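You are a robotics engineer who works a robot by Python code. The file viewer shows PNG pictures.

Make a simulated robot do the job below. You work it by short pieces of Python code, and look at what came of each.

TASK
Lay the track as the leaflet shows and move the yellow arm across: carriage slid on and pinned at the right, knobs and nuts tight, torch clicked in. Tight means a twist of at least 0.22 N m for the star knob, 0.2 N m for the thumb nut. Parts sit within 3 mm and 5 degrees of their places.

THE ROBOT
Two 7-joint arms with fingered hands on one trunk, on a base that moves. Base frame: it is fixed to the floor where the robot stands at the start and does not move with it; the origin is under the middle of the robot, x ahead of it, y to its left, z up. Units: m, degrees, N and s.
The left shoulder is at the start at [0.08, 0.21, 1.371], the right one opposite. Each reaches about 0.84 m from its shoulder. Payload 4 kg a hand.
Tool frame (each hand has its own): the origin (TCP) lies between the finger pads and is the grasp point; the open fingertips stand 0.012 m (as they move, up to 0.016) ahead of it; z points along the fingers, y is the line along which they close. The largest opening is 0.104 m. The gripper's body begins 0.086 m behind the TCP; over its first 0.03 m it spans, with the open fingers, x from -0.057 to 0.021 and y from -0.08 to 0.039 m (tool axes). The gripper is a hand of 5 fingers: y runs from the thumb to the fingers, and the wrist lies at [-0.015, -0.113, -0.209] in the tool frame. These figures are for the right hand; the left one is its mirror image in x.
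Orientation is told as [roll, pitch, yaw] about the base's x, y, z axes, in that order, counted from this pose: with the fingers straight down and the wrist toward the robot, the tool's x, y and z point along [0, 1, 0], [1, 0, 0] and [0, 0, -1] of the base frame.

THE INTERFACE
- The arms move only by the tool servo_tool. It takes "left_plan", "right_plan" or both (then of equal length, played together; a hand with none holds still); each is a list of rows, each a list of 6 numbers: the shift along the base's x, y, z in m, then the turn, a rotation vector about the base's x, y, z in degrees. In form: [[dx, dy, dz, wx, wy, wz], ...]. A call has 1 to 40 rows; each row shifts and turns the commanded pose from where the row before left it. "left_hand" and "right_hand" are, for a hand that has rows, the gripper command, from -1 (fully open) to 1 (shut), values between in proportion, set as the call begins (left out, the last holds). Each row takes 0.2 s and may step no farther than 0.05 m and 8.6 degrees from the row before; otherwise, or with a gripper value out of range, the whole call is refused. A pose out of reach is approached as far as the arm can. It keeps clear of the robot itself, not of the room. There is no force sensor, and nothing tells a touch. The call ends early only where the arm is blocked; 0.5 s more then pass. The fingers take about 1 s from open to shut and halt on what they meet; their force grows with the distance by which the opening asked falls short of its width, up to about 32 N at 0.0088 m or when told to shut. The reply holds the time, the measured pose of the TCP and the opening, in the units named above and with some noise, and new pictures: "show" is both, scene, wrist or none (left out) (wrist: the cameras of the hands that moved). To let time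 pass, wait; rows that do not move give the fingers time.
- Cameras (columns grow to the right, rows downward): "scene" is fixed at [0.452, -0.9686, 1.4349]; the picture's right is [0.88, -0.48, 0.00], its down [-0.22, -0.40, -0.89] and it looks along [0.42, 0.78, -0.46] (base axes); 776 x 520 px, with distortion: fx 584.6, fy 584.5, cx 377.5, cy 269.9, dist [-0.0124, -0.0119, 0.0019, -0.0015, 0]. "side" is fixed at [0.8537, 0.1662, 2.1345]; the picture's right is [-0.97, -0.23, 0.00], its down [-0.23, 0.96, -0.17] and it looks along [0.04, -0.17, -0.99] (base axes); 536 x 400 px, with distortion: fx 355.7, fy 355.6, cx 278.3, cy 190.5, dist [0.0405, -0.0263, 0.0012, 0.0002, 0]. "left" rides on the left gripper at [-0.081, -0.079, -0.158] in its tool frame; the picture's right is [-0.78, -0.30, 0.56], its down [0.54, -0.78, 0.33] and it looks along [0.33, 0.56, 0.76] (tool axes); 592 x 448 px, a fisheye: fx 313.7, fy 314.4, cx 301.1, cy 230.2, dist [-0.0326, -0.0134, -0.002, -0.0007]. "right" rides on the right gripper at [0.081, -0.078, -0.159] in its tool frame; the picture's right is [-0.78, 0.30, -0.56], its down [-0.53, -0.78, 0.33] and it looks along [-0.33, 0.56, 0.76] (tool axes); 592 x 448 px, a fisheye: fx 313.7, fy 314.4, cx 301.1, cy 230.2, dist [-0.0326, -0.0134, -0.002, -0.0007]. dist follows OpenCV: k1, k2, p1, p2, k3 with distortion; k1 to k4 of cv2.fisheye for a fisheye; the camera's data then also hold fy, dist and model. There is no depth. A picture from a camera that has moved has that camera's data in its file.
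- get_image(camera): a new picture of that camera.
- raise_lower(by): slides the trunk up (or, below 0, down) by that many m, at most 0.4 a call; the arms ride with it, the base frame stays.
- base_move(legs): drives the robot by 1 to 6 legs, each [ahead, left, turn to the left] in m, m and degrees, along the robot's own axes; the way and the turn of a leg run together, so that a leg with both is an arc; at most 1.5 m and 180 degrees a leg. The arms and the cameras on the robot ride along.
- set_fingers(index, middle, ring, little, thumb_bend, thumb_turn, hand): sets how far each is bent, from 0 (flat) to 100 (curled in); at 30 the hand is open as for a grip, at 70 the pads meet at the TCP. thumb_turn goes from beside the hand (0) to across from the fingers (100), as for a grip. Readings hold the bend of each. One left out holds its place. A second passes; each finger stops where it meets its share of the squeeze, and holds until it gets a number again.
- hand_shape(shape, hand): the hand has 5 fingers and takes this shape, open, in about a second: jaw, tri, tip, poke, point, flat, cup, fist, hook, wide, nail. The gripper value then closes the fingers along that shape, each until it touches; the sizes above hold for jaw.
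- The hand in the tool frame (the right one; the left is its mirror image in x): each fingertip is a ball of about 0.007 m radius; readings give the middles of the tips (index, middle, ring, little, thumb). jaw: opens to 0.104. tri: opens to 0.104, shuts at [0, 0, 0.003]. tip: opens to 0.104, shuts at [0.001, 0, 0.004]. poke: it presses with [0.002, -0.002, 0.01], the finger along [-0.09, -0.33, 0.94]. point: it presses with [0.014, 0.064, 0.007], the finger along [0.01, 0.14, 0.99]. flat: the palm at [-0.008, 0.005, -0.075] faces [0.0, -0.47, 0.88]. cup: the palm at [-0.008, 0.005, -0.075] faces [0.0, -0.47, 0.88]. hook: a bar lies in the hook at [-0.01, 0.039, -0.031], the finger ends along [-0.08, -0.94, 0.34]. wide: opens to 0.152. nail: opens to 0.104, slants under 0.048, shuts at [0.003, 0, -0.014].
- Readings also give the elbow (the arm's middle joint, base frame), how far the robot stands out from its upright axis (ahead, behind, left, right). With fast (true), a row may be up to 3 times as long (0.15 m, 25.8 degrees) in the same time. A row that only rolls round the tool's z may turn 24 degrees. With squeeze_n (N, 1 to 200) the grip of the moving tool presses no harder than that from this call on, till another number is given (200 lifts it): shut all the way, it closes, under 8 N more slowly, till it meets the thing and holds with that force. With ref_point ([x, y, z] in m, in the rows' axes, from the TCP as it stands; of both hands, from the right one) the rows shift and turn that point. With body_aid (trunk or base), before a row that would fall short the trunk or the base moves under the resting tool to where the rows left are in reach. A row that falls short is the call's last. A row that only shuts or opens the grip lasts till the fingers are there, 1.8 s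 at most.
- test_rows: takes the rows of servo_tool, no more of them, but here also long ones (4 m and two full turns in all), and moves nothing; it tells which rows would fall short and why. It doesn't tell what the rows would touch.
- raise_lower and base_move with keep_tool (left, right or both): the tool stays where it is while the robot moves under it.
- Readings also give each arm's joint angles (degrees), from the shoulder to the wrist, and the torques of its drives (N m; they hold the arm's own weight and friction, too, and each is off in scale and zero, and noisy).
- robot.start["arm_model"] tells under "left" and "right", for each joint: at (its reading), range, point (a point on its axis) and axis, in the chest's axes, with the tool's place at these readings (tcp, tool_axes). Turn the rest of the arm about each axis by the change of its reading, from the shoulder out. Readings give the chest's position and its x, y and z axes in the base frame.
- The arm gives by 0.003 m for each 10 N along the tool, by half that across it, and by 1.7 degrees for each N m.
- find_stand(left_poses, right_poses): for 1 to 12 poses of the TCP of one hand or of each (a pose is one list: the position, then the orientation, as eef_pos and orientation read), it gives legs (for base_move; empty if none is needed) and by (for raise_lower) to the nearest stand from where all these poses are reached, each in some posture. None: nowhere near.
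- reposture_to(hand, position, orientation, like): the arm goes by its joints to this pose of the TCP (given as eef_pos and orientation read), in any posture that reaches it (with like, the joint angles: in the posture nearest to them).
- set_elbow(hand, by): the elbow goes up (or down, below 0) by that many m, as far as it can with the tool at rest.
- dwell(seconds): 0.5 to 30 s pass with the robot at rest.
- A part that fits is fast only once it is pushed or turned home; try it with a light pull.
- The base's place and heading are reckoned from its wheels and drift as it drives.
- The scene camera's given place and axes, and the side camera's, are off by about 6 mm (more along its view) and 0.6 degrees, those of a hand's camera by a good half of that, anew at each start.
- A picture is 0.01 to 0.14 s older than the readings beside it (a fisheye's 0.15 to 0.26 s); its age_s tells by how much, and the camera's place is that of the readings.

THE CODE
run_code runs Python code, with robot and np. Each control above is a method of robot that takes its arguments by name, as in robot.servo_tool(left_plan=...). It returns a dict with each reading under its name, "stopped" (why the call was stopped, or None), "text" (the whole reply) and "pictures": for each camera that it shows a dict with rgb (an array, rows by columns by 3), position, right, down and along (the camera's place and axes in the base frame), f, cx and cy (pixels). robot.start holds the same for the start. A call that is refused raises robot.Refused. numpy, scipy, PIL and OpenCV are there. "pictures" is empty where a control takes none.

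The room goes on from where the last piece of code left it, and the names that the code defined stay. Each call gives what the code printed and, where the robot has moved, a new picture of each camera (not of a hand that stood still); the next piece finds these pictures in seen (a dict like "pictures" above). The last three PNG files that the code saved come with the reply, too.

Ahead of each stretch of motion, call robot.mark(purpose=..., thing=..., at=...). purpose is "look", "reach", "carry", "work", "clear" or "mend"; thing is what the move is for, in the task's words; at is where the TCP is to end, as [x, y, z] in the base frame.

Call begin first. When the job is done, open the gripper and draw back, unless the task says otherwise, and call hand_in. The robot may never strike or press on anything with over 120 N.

Request:
begin()

```text
The code runs in /workdir/runs/start0.
t: 0.0
left_eef_pos: [0.4555, 0.1715, 1.162]
left_orientation: [0.0, 0.0, 0.0]
left_width: 0.1038
left_shape: jaw
left_bend: [30.0, 30.0, 30.0, 30.0, 30.0, 97.0]
left_fingertips: [[-0.0066, 0.0584, 0.0026], [0.011, 0.0583, 0.0039], [0.0274, 0.0599, 0.0003], [0.0427, 0.057, -0.0186], [0.0003, -0.0583, 0.0023]]
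left_joint angles: [-4.1, 29.9, -1.1, 121.1, -2.9, -114.0, 3.2]
left_joint torques: [0.2, 8.77, -0.19, 2.26, -0.09, 0.9, -0.07]
left_elbow: [0.2117, 0.2007, 1.1011]
right_eef_pos: [0.5163, -0.1588, 1.1845]
right_orientation: [0.1, 0.0, 0.0]
right_width: 0.1033
right_shape: jaw
right_bend: [30.0, 30.0, 30.0, 30.0, 30.0, 97.0]
right_fingertips: [[0.0061, 0.0579, 0.0031], [-0.011, 0.0591, 0.0039], [-0.0278, 0.0594, 0.0001], [-0.043, 0.0576, -0.019], [-0.0003, -0.0591, 0.0018]]
right_joint angles: [26.3, 49.5, -41.8, 107.7, 22.7, -107.2, 29.4]
right_joint torques: [-0.78, 12.1, 2.48, 2.42, -0.49, 0.8, 0.02]
right_elbow: [0.2682, -0.3192, 1.1636]
trunk travel left (down, up): [-0.746, 0.094]
robot x, y, heading: [0.0005, -0.0018, -0.3]
stands out: [0.591, 0.27, 0.279, 0.387]
chest position: [0.0028, 0.0003, 1.3705]
chest axes: [[1.0, 0.0, -0.0026], [0.0, 1.0, 0.0002], [0.0026, -0.0002, 1.0]]
at 0 s; pictures: scene, right, left, side
```

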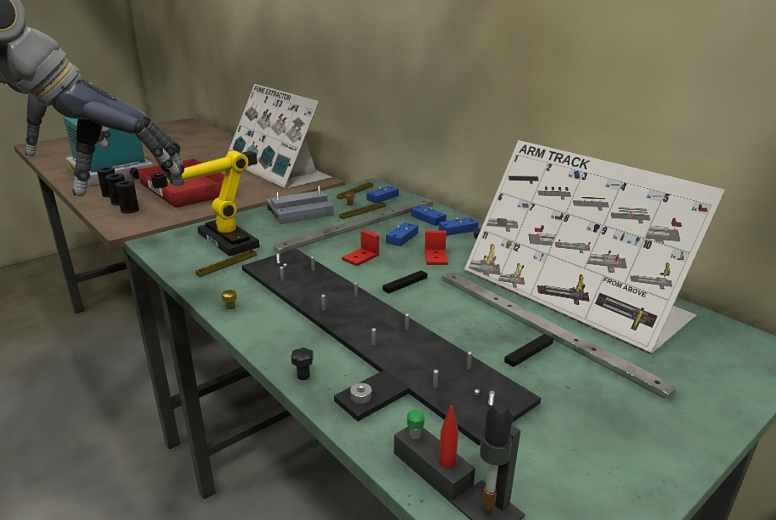

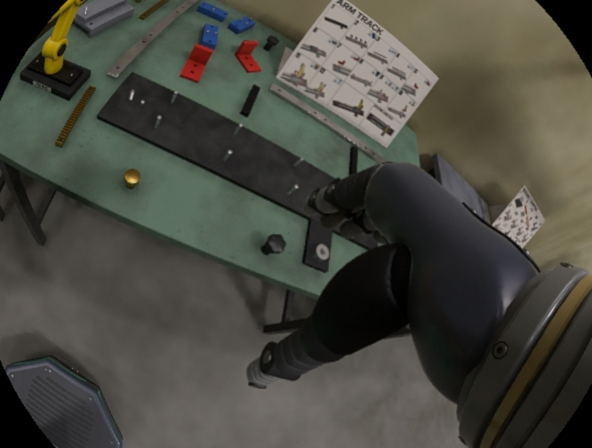

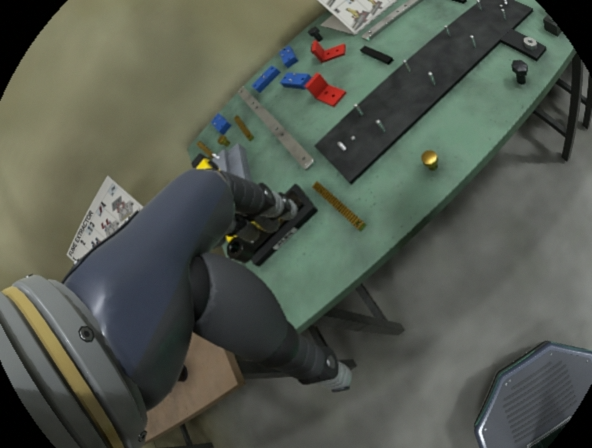

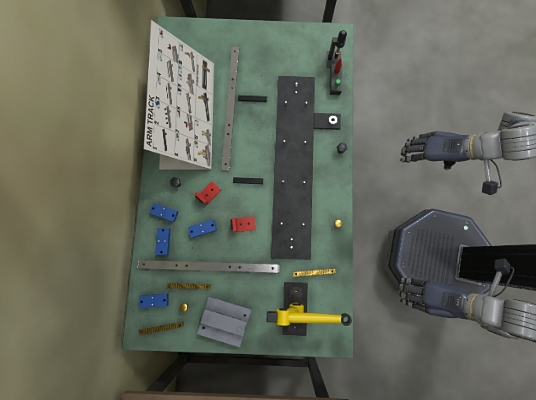

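```python
import cv2, os, json
from PIL import Image
print(os.getcwd(), os.listdir('.'))
print(robot.start.keys())
for k,v in robot.start['pictures'].items():
    print(k,{a:(b if a!='rgb' else b.shape) for a,b in v.items()})
print(robot.start['arm_model'])
def crop(img,x0,y0,x1,y1,s,name):
    im=cv2.resize(img[y0:y1,x0:x1],None,fx=s,fy=s,interpolation=cv2.INTER_CUBIC)
    Image.fromarray(im).save(name)
P=robot.start['pictures']
crop(P['scene']['rgb'],455,130,735,360,5,'a.png')
crop(P['side']['rgb'],115,10,365,365,4,'b.png')
crop(P['scene']['rgb'],180,130,560,520,3,'c.png')
```

```text
/workdir/runs/start0 ['now.json', '.link', '.new', '.mark', '.shown', 'printed.txt', 'pics']
dict_keys(['stopped', 'text', 't', 'left_eef_pos', 'left_orientation', 'left_width', 'left_shape', 'left_bend', 'left_fingertips', 'left_joint angles', 'left_joint torques', 'left_elbow', 'right_eef_pos', 'right_orientation', 'right_width', 'right_shape', 'right_bend', 'right_fingertips', 'right_joint angles', 'right_joint torques', 'right_elbow', 'trunk travel left (down, up)', 'robot x, y, heading', 'stands out', 'chest position', 'chest axes', 'pictures', 'arm_model'])
scene {'position': array([ 0.452 , -0.9686,  1.4349]), 'right': array([ 0.879 , -0.4769,  0.    ]), 'down': array([-0.2183, -0.4024, -0.889 ]), 'along': array([ 0.424 ,  0.7814, -0.4579]), 'f': 584.6, 'cx': 377.5, 'cy': 269.9, 'fy': 584.5, 'dist': array([-0.0124, -0.0119,  0.0019, -0.0015,  0.    ]), 'model': 'radial', 'age_s': 0.088, 'rgb': (520, 776, 3)}
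right {'position': array([ 0.4371, -0.0779,  1.3435]), 'right': array([ 0.2976, -0.7769,  0.5549]), 'down': array([-0.777 , -0.5348, -0.332 ]), 'along': array([ 0.5547, -0.3323, -0.7628]), 'f': 313.7, 'cx': 301.1, 'cy': 230.2, 'fy': 314.4, 'dist': array([-0.0326, -0.0134, -0.002 , -0.0007]), 'model': 'fisheye', 'age_s': 0.156, 'rgb': (448, 592, 3)}
left {'position': array([0.3789, 0.0902, 1.3214]), 'right': array([-0.2956, -0.7766, -0.5561]), 'down': array([-0.7778,  0.5337, -0.3318]), 'along': array([ 0.5545,  0.3345, -0.7619]), 'f': 313.7, 'cx': 301.1, 'cy': 230.2, 'fy': 314.4, 'dist': array([-0.0326, -0.0134, -0.002 , -0.0007]), 'model': 'fisheye', 'age_s': 0.245, 'rgb': (448, 592, 3)}
side {'position': array([0.8537, 0.1662, 2.1345]), 'right': array([-0.9733, -0.2295,  0.    ]), 'down': array([-0.2261,  0.959 , -0.1707]), 'along': array([ 0.0392, -0.1662, -0.9853]), 'f': 355.7, 'cx': 278.3, 'cy': 190.5, 'fy': 355.6, 'dist': array([ 0.0405, -0.0263,  0.0012,  0.0002,  0.    ]), 'model': 'radial', 'age_s': 0.075, 'rgb': (400, 536, 3)}
{'left': {'at': [-4.14, 29.87, -1.13, 121.1, -2.88, -113.98, 3.25], 'range': [[-107.0, 107.0], [-66.0, 124.0], [-147.0, 147.0], [2.0, 147.0], [-164.0, 164.0], [-115.0, 115.0], [-172.0, 172.0]], 'point': [[0.0763, 0.2103, 0.0702], [0.0765, 0.2103, 0.0002], [0.1214, 0.2071, -0.0777], [0.2089, 0.2011, -0.2695], [0.2376, 0.1976, -0.1758], [0.3356, 0.1871, 0.0028], [0.378, 0.1871, -0.0529]], 'axis': [[-0.0026, 0.0002, 1.0], [-0.0722, -0.9974, 0.0], [-0.4989, 0.0361, 0.8659], [-0.0892, -0.996, -0.0098], [-0.4804, 0.0516, -0.8755], [-0.0452, -0.9984, -0.034], [-0.605, 0.0002, 0.7962]], 'slides': [False, False, False, False, False, False, False], 'tcp': [0.4499, 0.172, -0.206], 'tool_axes': [[0.0001, 1.0, -0.0002], [1.0, -0.0001, 0.004], [0.004,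 -0.0002, -1.0]]}, 'right': {'at': [26.26, 49.53, -41.84, 107.73, 22.75, -107.16, 29.36], 'range': [[-107.0, 107.0], [-66.0, 124.0], [-147.0, 147.0], [2.0, 147.0], [-164.0, 164.0], [-115.0, 115.0], [-172.0, 172.0]], 'point': [[0.0763, -0.2097, 0.0703], [0.0765, -0.2097, 0.0003], [0.138, -0.24, -0.0579], [0.2671, -0.3184, -0.2052], [0.2962, -0.2693, -0.1254], [0.395, -0.1738, 0.0252], [0.4374, -0.1738, -0.0305]], 'axis': [[0.0026, -0.0002, -1.0], [-0.4425, -0.8968, -0.0009], [0.6838, -0.3367, -0.6473], [0.0573, -0.8596, 0.5077], [0.4846, 0.4686, 0.7386], [0.3904, -0.8715, 0.2967], [0.605, -0.0001, -0.7962]], 'slides': [False, False, False, False, False, False, False], 'tcp': [0.5093, -0.1588, -0.1835], 'tool_axes': [[0.0, 1.0, -0.0002], [1.0, 0.0, 0.004], [0.004, -0.0002, -1.0]]}}
at 0 s; pictures: a.png, b.png, c.png
```

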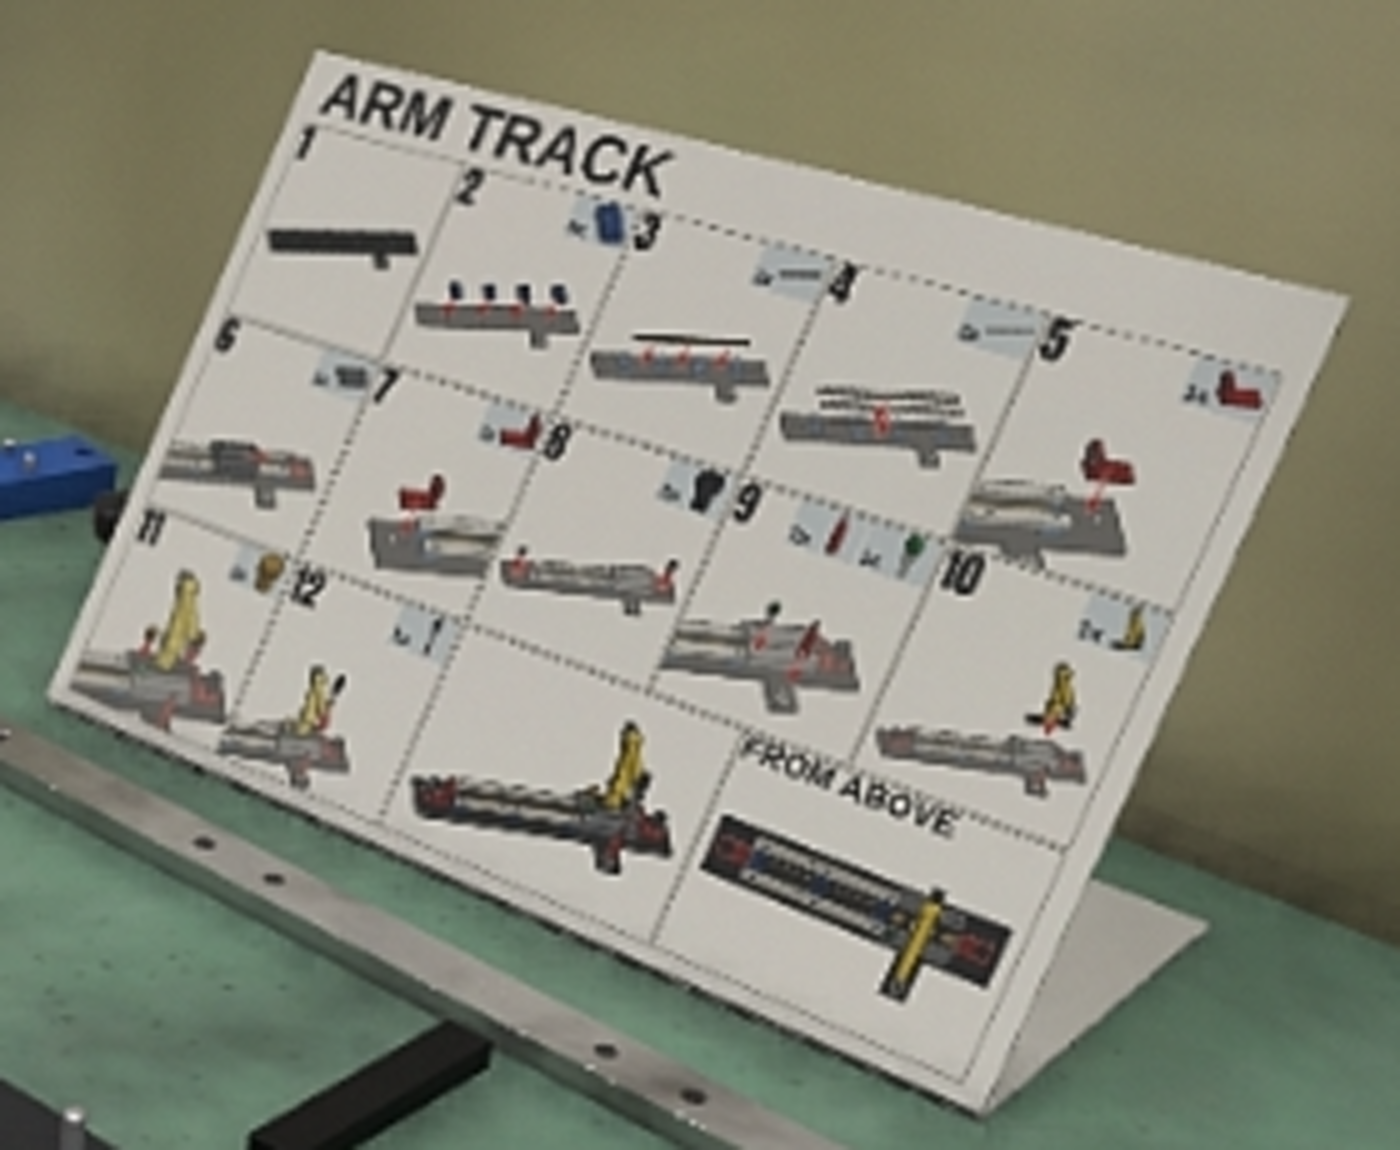

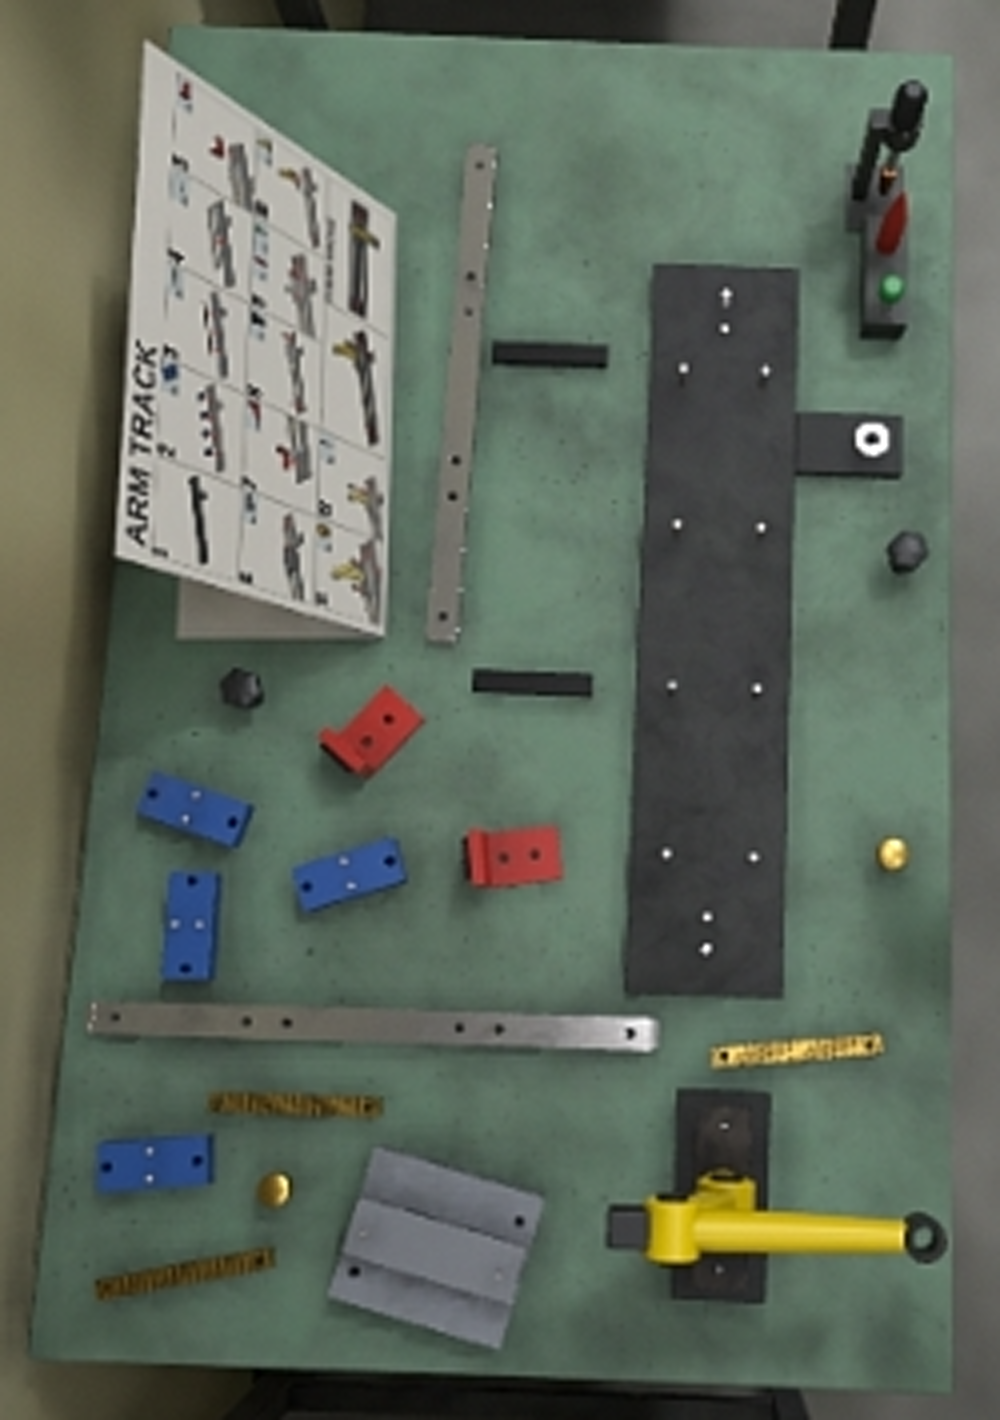

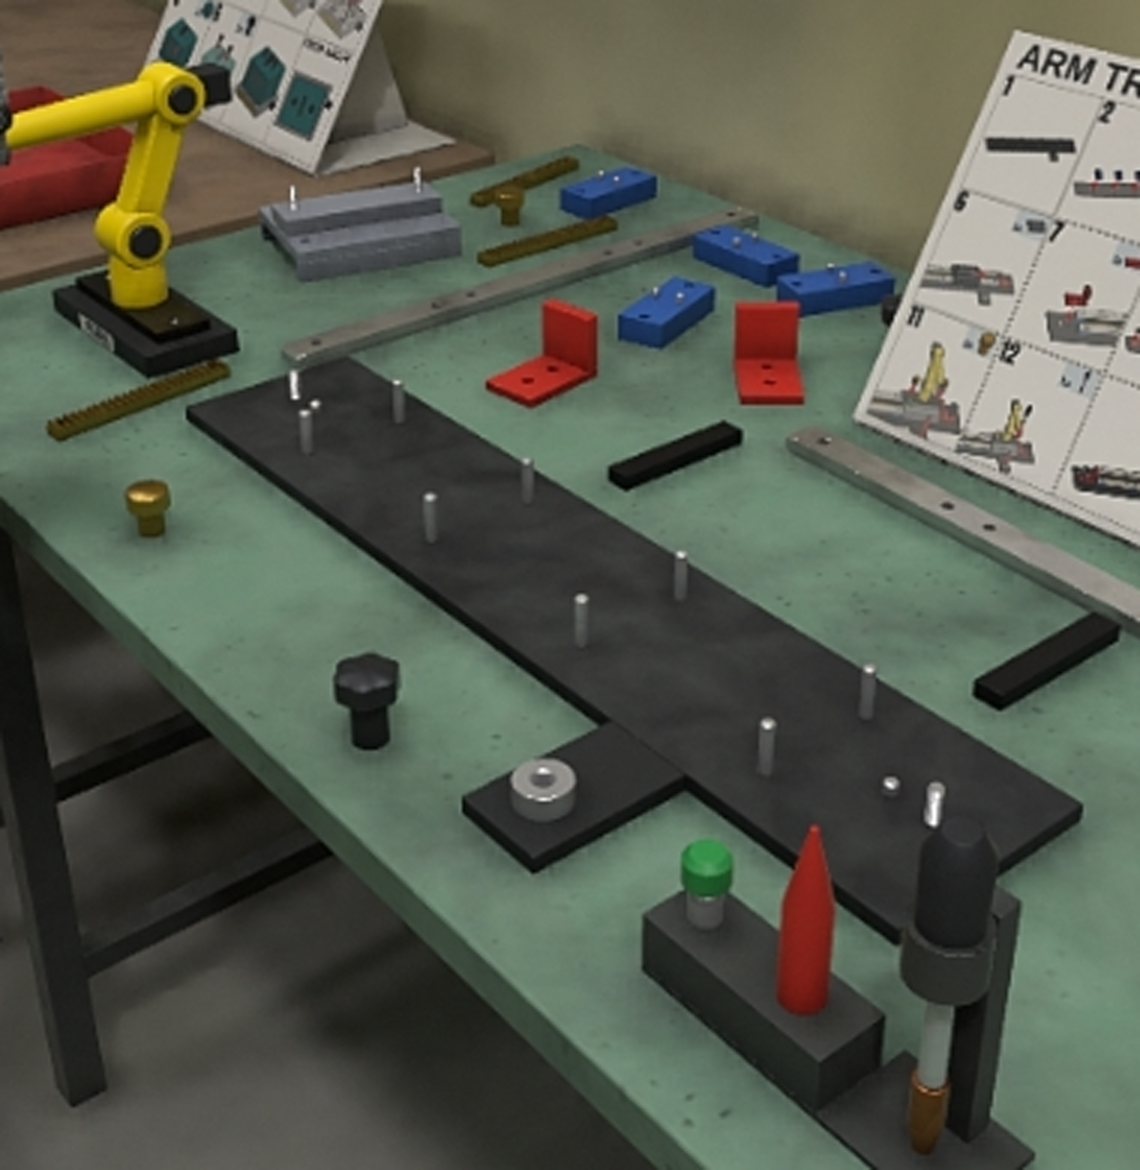

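```python
import time
lib = r'''
import numpy as np, cv2
from PIL import Image
from scipy.spatial.transform import Rotation as Rot
from scipy.optimize import least_squares
def camR(c): return np.array([c['right'],c['down'],c['along']],float)
def K(c): return np.array([[c['f'],0,c['cx']],[0,c.get('fy',c['f']),c['cy']],[0,0,1.]])
def proj(c,X):
    X=np.atleast_2d(np.array(X,float)); Y=(X-c['position'])@camR(c).T
    d=np.array(c['dist'],float)
    if c['model']=='fisheye':
        r=np.hypot(Y[:,0],Y[:,1])+1e-12; th=np.arctan2(r,Y[:,2])
        td=th*(1+d[0]*th**2+d[1]*th**4+d[2]*th**6+d[3]*th**8)
        x=Y[:,0]/r*td; y=Y[:,1]/r*td
    else:
        a=Y[:,0]/Y[:,2]; b=Y[:,1]/Y[:,2]; r2=a*a+b*b
        k=1+d[0]*r2+d[1]*r2**2+d[4]*r2**3
        x=a*k+2*d[2]*a*b+d[3]*(r2+2*a*a); y=b*k+d[2]*(r2+2*b*b)+2*d[3]*a*b
    return np.stack([x*c['f']+c['cx'],y*c.get('fy',c['f'])+c['cy']],1)
def rays(c,uv):
    uv=np.atleast_2d(np.array(uv,float)); d=np.array(c['dist'],float)
    x=(uv[:,0]-c['cx'])/c['f']; y=(uv[:,1]-c['cy'])/c.get('fy',c['f'])
    if c['model']=='fisheye':
        td=np.hypot(x,y)+1e-12; th=td.copy()
        for i in range(20):
            f=th*(1+d[0]*th**2+d[1]*th**4+d[2]*th**6+d[3]*th**8)-td
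            g=1+3*d[0]*th**2+5*d[1]*th**4+7*d[2]*th**6+9*d[3]*th**8
            th=th-f/g
        v=np.stack([x/td*np.sin(th),y/td*np.sin(th),np.cos(th)],1)
    else:
        a=x.copy(); b=y.copy()
        for i in range(20):
            r2=a*a+b*b;k=1+d[0]*r2+d[1]*r2**2+d[4]*r2**3
            a,b=(x-(2*d[2]*a*b+d[3]*(r2+2*a*a)))/k,(y-(d[2]*(r2+2*b*b)+2*d[3]*a*b))/k
        v=np.stack([a,b,np.ones_like(a)],1); v/=np.linalg.norm(v,axis=1)[:,None]
    return v@camR(c)
def onz(c,uv,z):
    v=rays(c,uv); t=(z-c['position'][2])/v[:,2]
    r=c['position']+v*t[:,None]
    return r[0] if np.ndim(uv)==1 else r
def tri(obs):
    A=np.zeros((3,3));b=np.zeros(3)
    for c,uv in obs:
        v=rays(c,uv)[0];M=np.eye(3)-np.outer(v,v);A+=M;b+=M@c['position']
    X=np.linalg.solve(A,b)
    return X,[np.round(proj(c,X)[0]-uv,1) for c,uv in obs]
def save(im,name): Image.fromarray(np.clip(im,0,255).astype(np.uint8)).save(name)
def zoom(img,x0,y0,x1,y1,s,name=None,grid=10,gamma=1.0,pts=None):
    img=np.asarray(img,np.float32)
    M=np.array([[s,0,-(x0-0.5)*s-0.5],[0,s,-(y0-0.5)*s-0.5]],float)
    im=cv2.warpAffine(img,M,(int((x1-x0)*s),int((y1-y0)*s)),flags=cv2.INTER_CUBIC)
    im=(255*(np.clip(im,0,255)/255)**gamma).astype(np.uint8).copy()
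    if grid:
        for x in range(int(np.ceil(x0/grid)*grid),x1,grid):
            u=int(round((x-x0+0.5)*s-0.5)); cv2.line(im,(u,0),(u,8),(255,255,0),1)
            cv2.putText(im,str(x),(u-12,20),0,0.4,(255,255,0),1)
        for y in range(int(np.ceil(y0/grid)*grid),y1,grid):
            u=int(round((y-y0+0.5)*s-0.5)); cv2.line(im,(0,u),(8,u),(255,255,0),1)
            cv2.putText(im,str(y),(10,u+4),0,0.4,(255,255,0),1)
    if pts is not None:
        for p in pts:
            u=(int(round((p[0]-x0+0.5)*s-0.5)),int(round((p[1]-y0+0.5)*s-0.5)))
            cv2.drawMarker(im,u,(255,0,255),cv2.MARKER_CROSS,9,1)
    if name: save(im,name)
    return im
def rectify(c,o,ex,ey,w,h,res):
    u,v=np.meshgrid(np.arange(int(w/res))*res,np.arange(int(h/res))*res)
    X=np.array(o)+u.reshape(-1,1)*np.array(ex)+v.reshape(-1,1)*np.array(ey)
    p=proj(c,X).astype(np.float32).reshape(u.shape+(2,))
    return cv2.remap(np.asarray(c['rgb'],np.float32),p[...,0],p[...,1],cv2.INTER_CUBIC)
'''
open('lib.py','w').write(lib); exec(lib)
def grab(cam,n=1):
    ims=[];ps=[]
    for i in range(n):
        r=robot.get_image(camera=cam); c=r['pictures'][cam]; ims.append(c['rgb'].astype(np.float32)); ps.append(c)
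    c=dict(c); c['rgb']=np.mean(ims,0)
    for k in ('position','right','down','along'): c[k]=np.mean([p[k] for p in ps],0)
    return c
t=time.time()
r=robot.get_image(camera='scene'); print(r.keys(), r['text'])
S0=grab('scene',8); T0=grab('side',8); L0=grab('left',6); R0=grab('right',6)
print(time.time()-t)
zoom(S0['rgb'],455,130,735,360,5,'a.png',20)
zoom(R0['rgb'],270,0,445,155,8,'b.png',20)
```

```text
dict_keys(['stopped', 'text', 'taken', 'pictures']) taken
18.540785789489746
at 0 s; pictures: a.png, b.png
```

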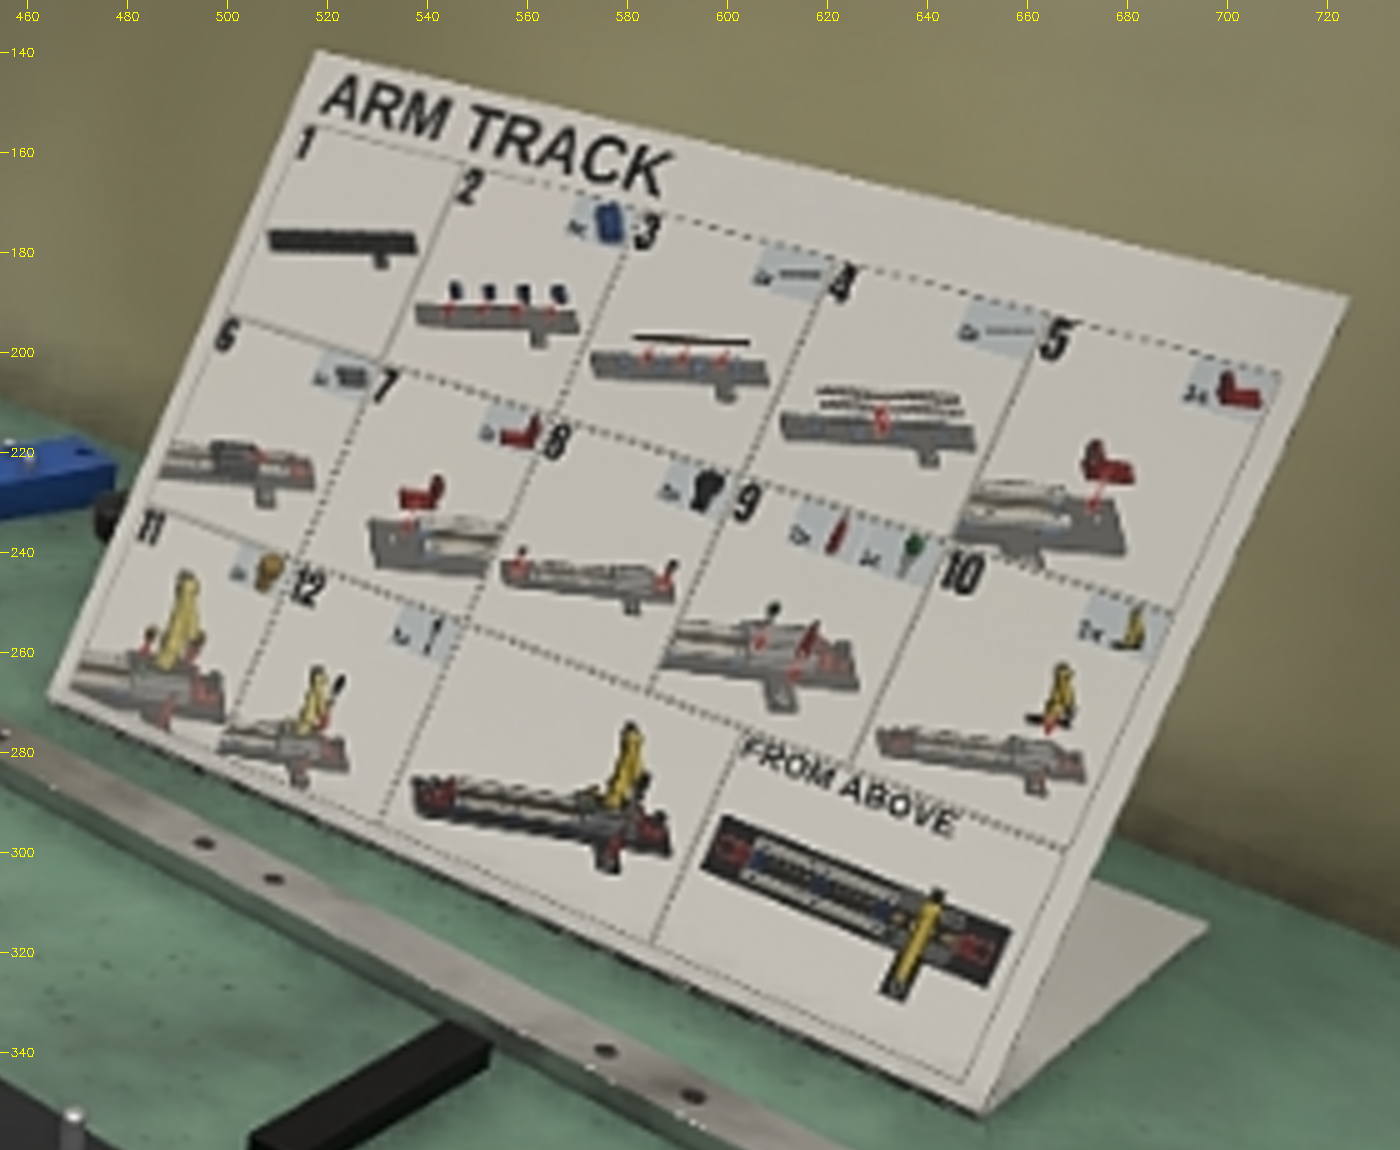

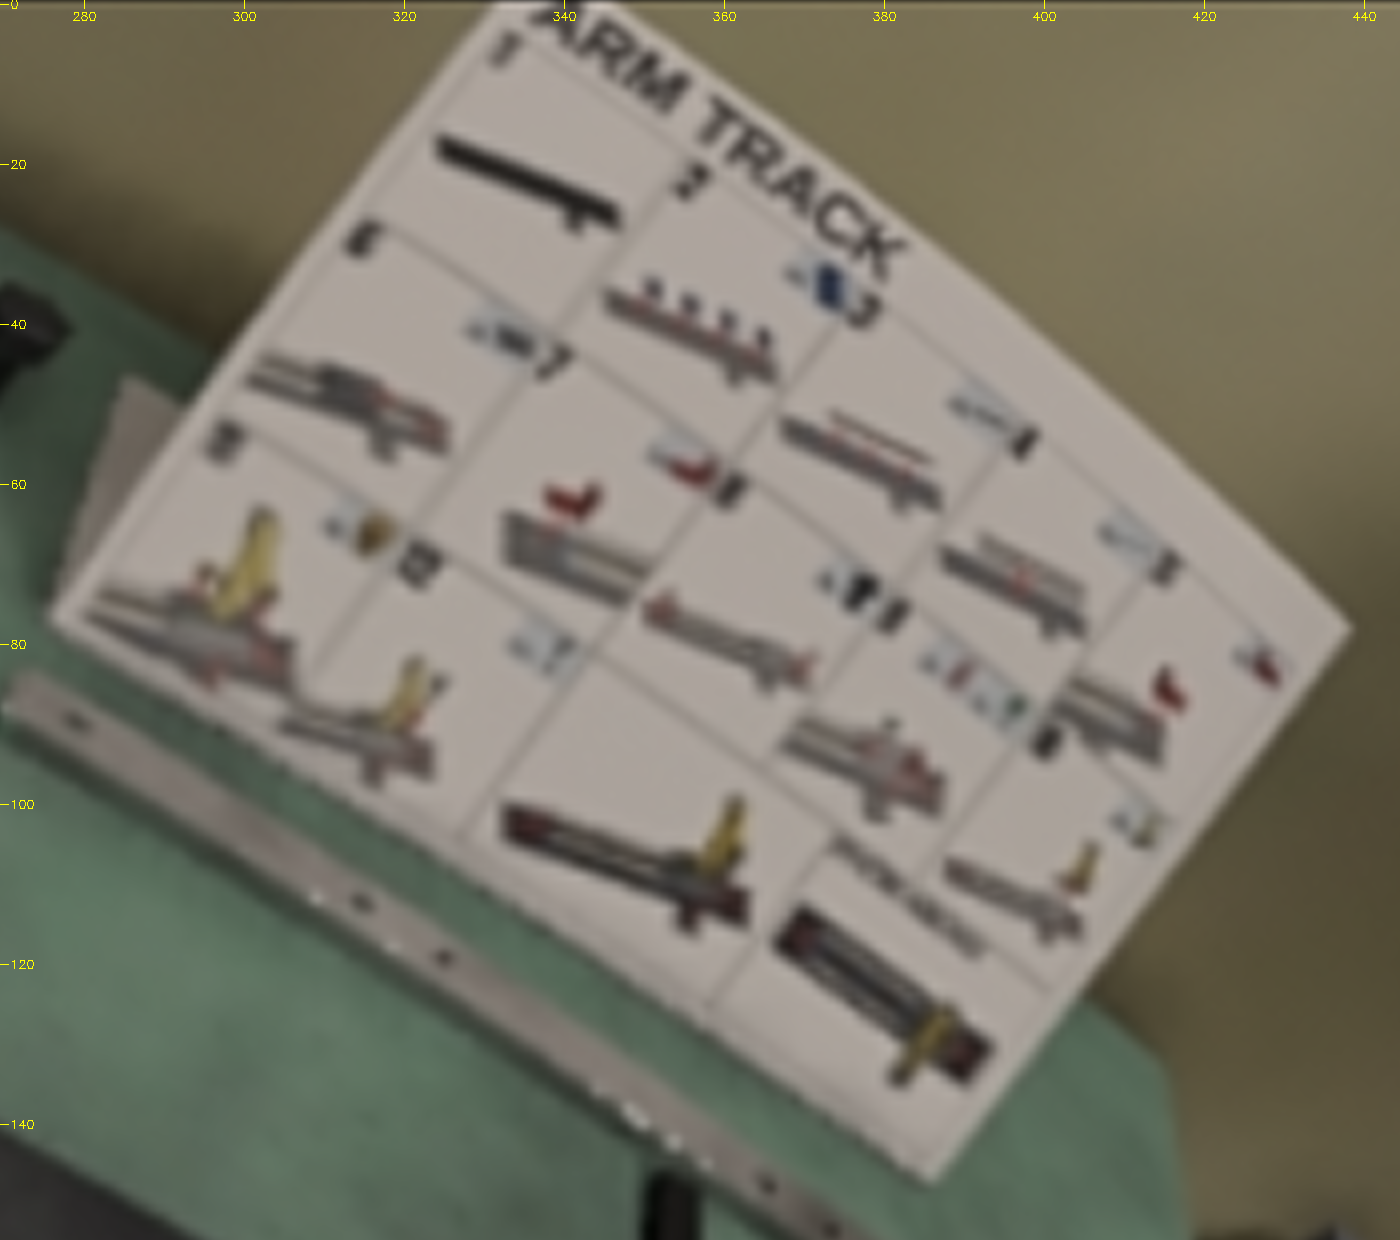

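```python
zoom(S0['rgb'],180,140,370,320,7,'a.png',10,gamma=0.8)
zoom(S0['rgb'],320,170,510,320,7,'b.png',10,gamma=0.8)
zoom(S0['rgb'],280,300,560,520,5,'c.png',10,gamma=0.7)
```

```text
at 0 s; pictures: a.png, b.png, c.png
```

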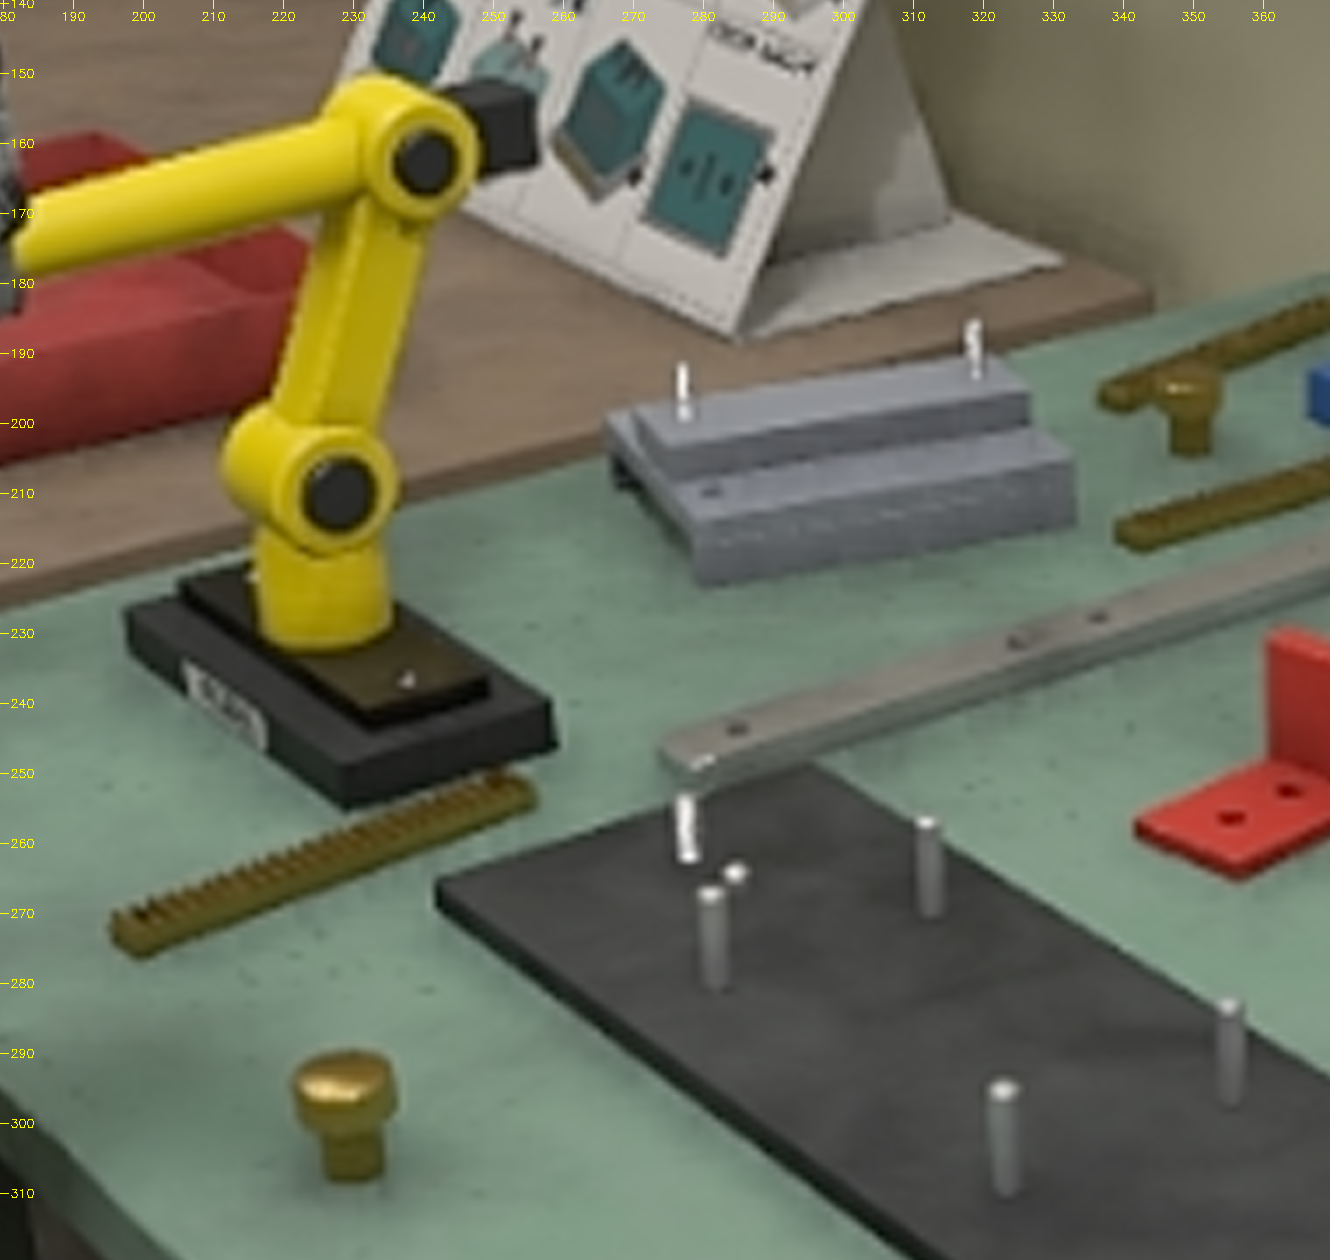

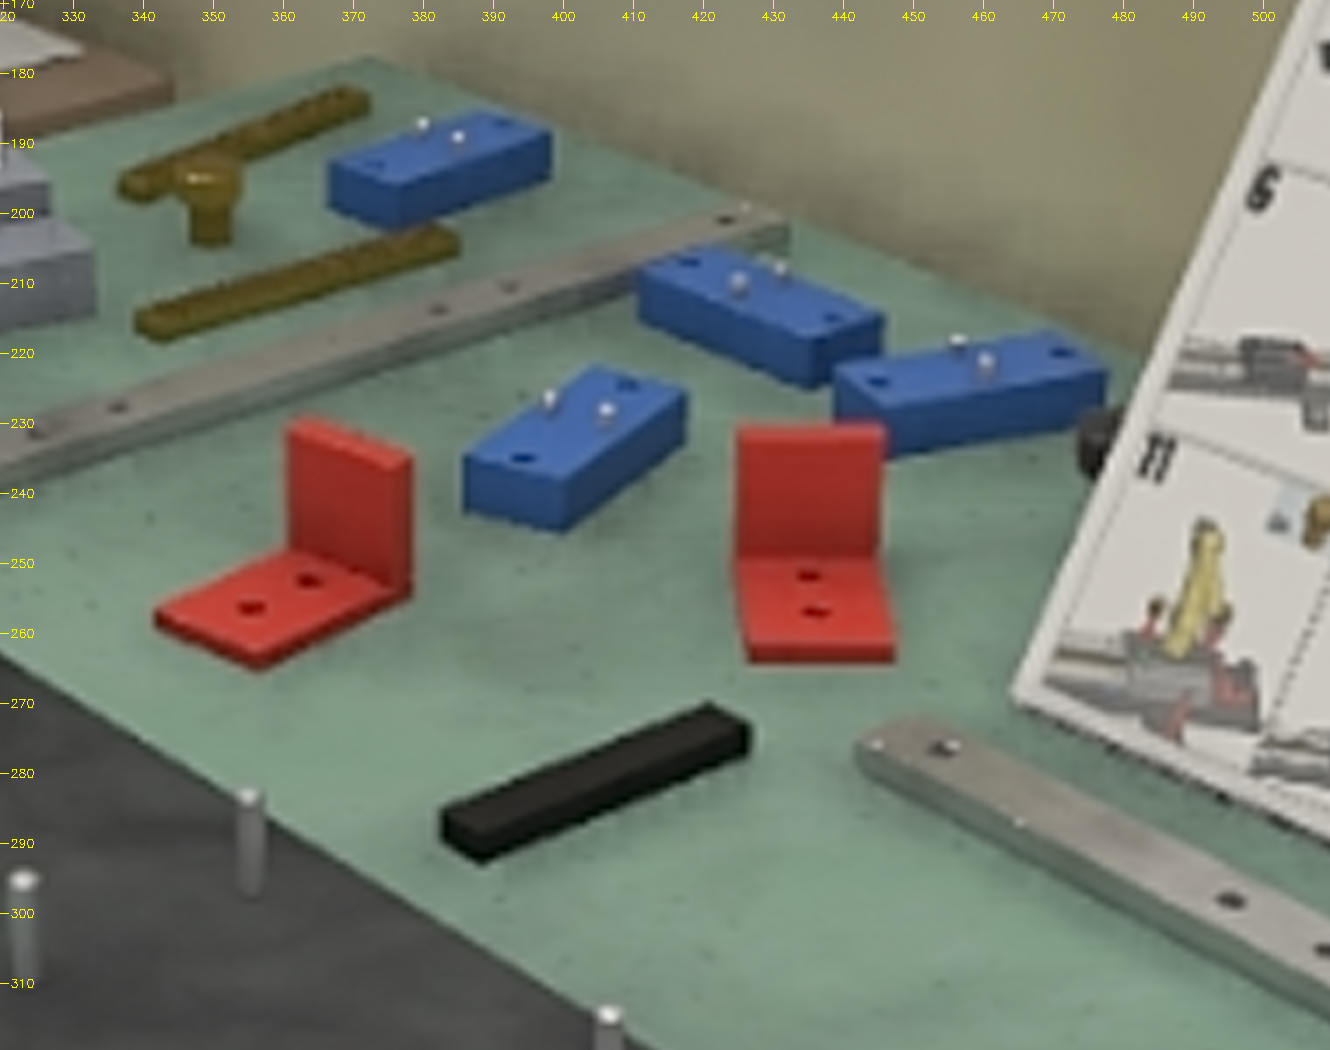

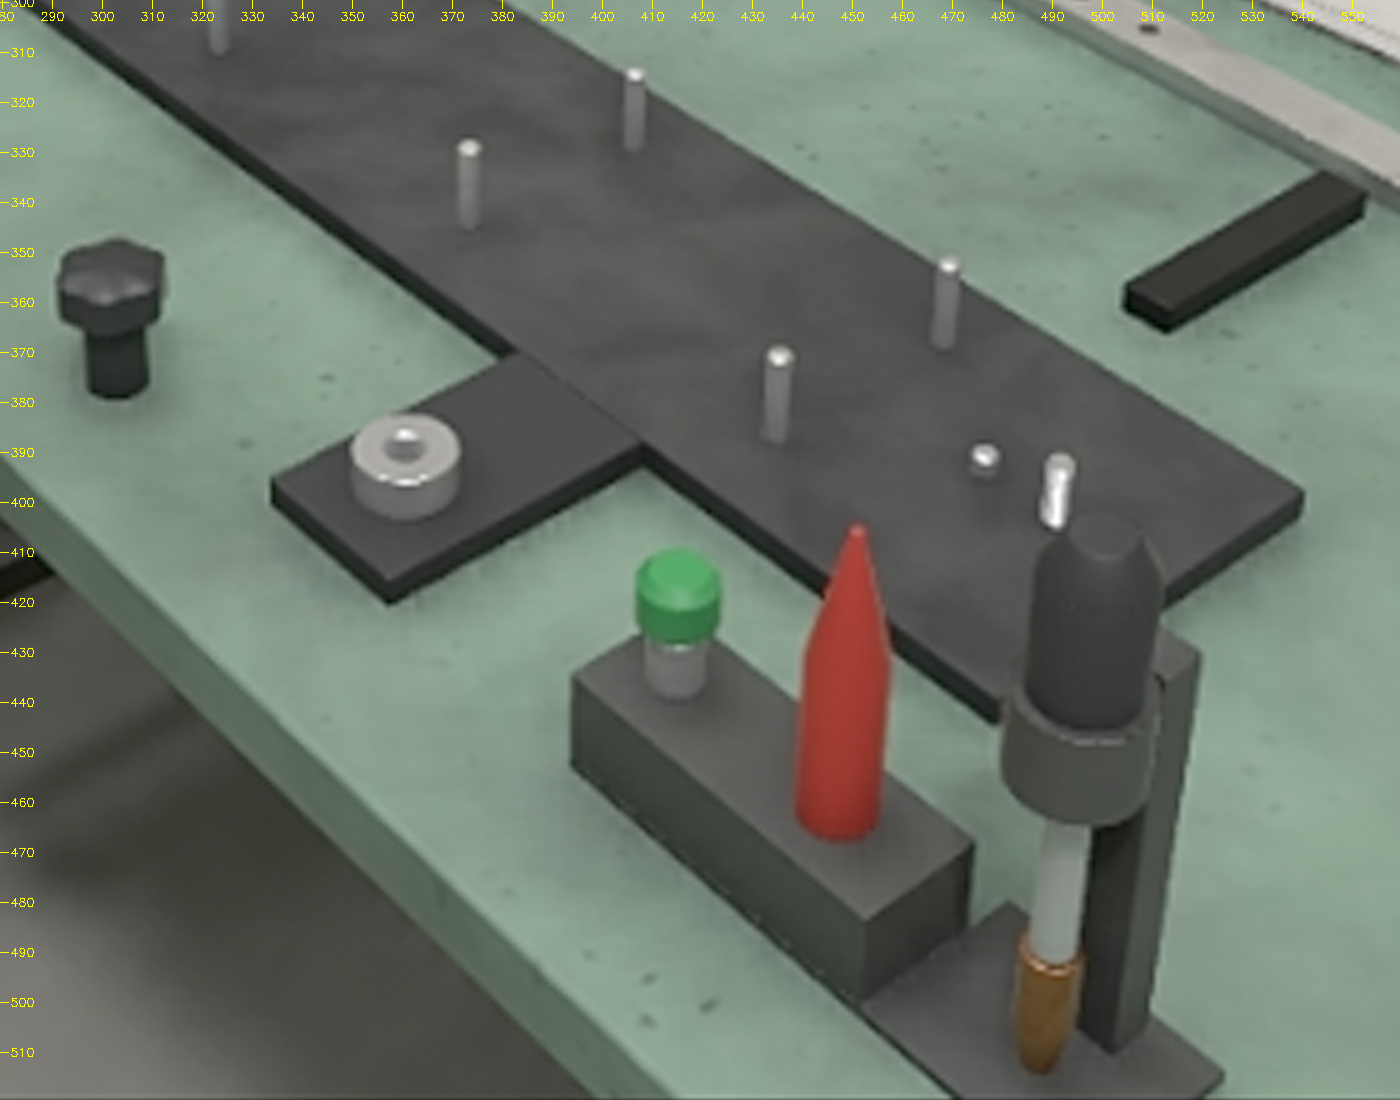

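```python
zoom(T0['rgb'],120,160,280,360,7,'a.png',10,gamma=0.8)
zoom(T0['rgb'],240,170,360,360,7,'b.png',10,gamma=0.8)
zoom(T0['rgb'],205,15,360,195,7,'c.png',10,gamma=0.8)
```

```text
at 0 s; pictures: a.png, b.png, c.png
```

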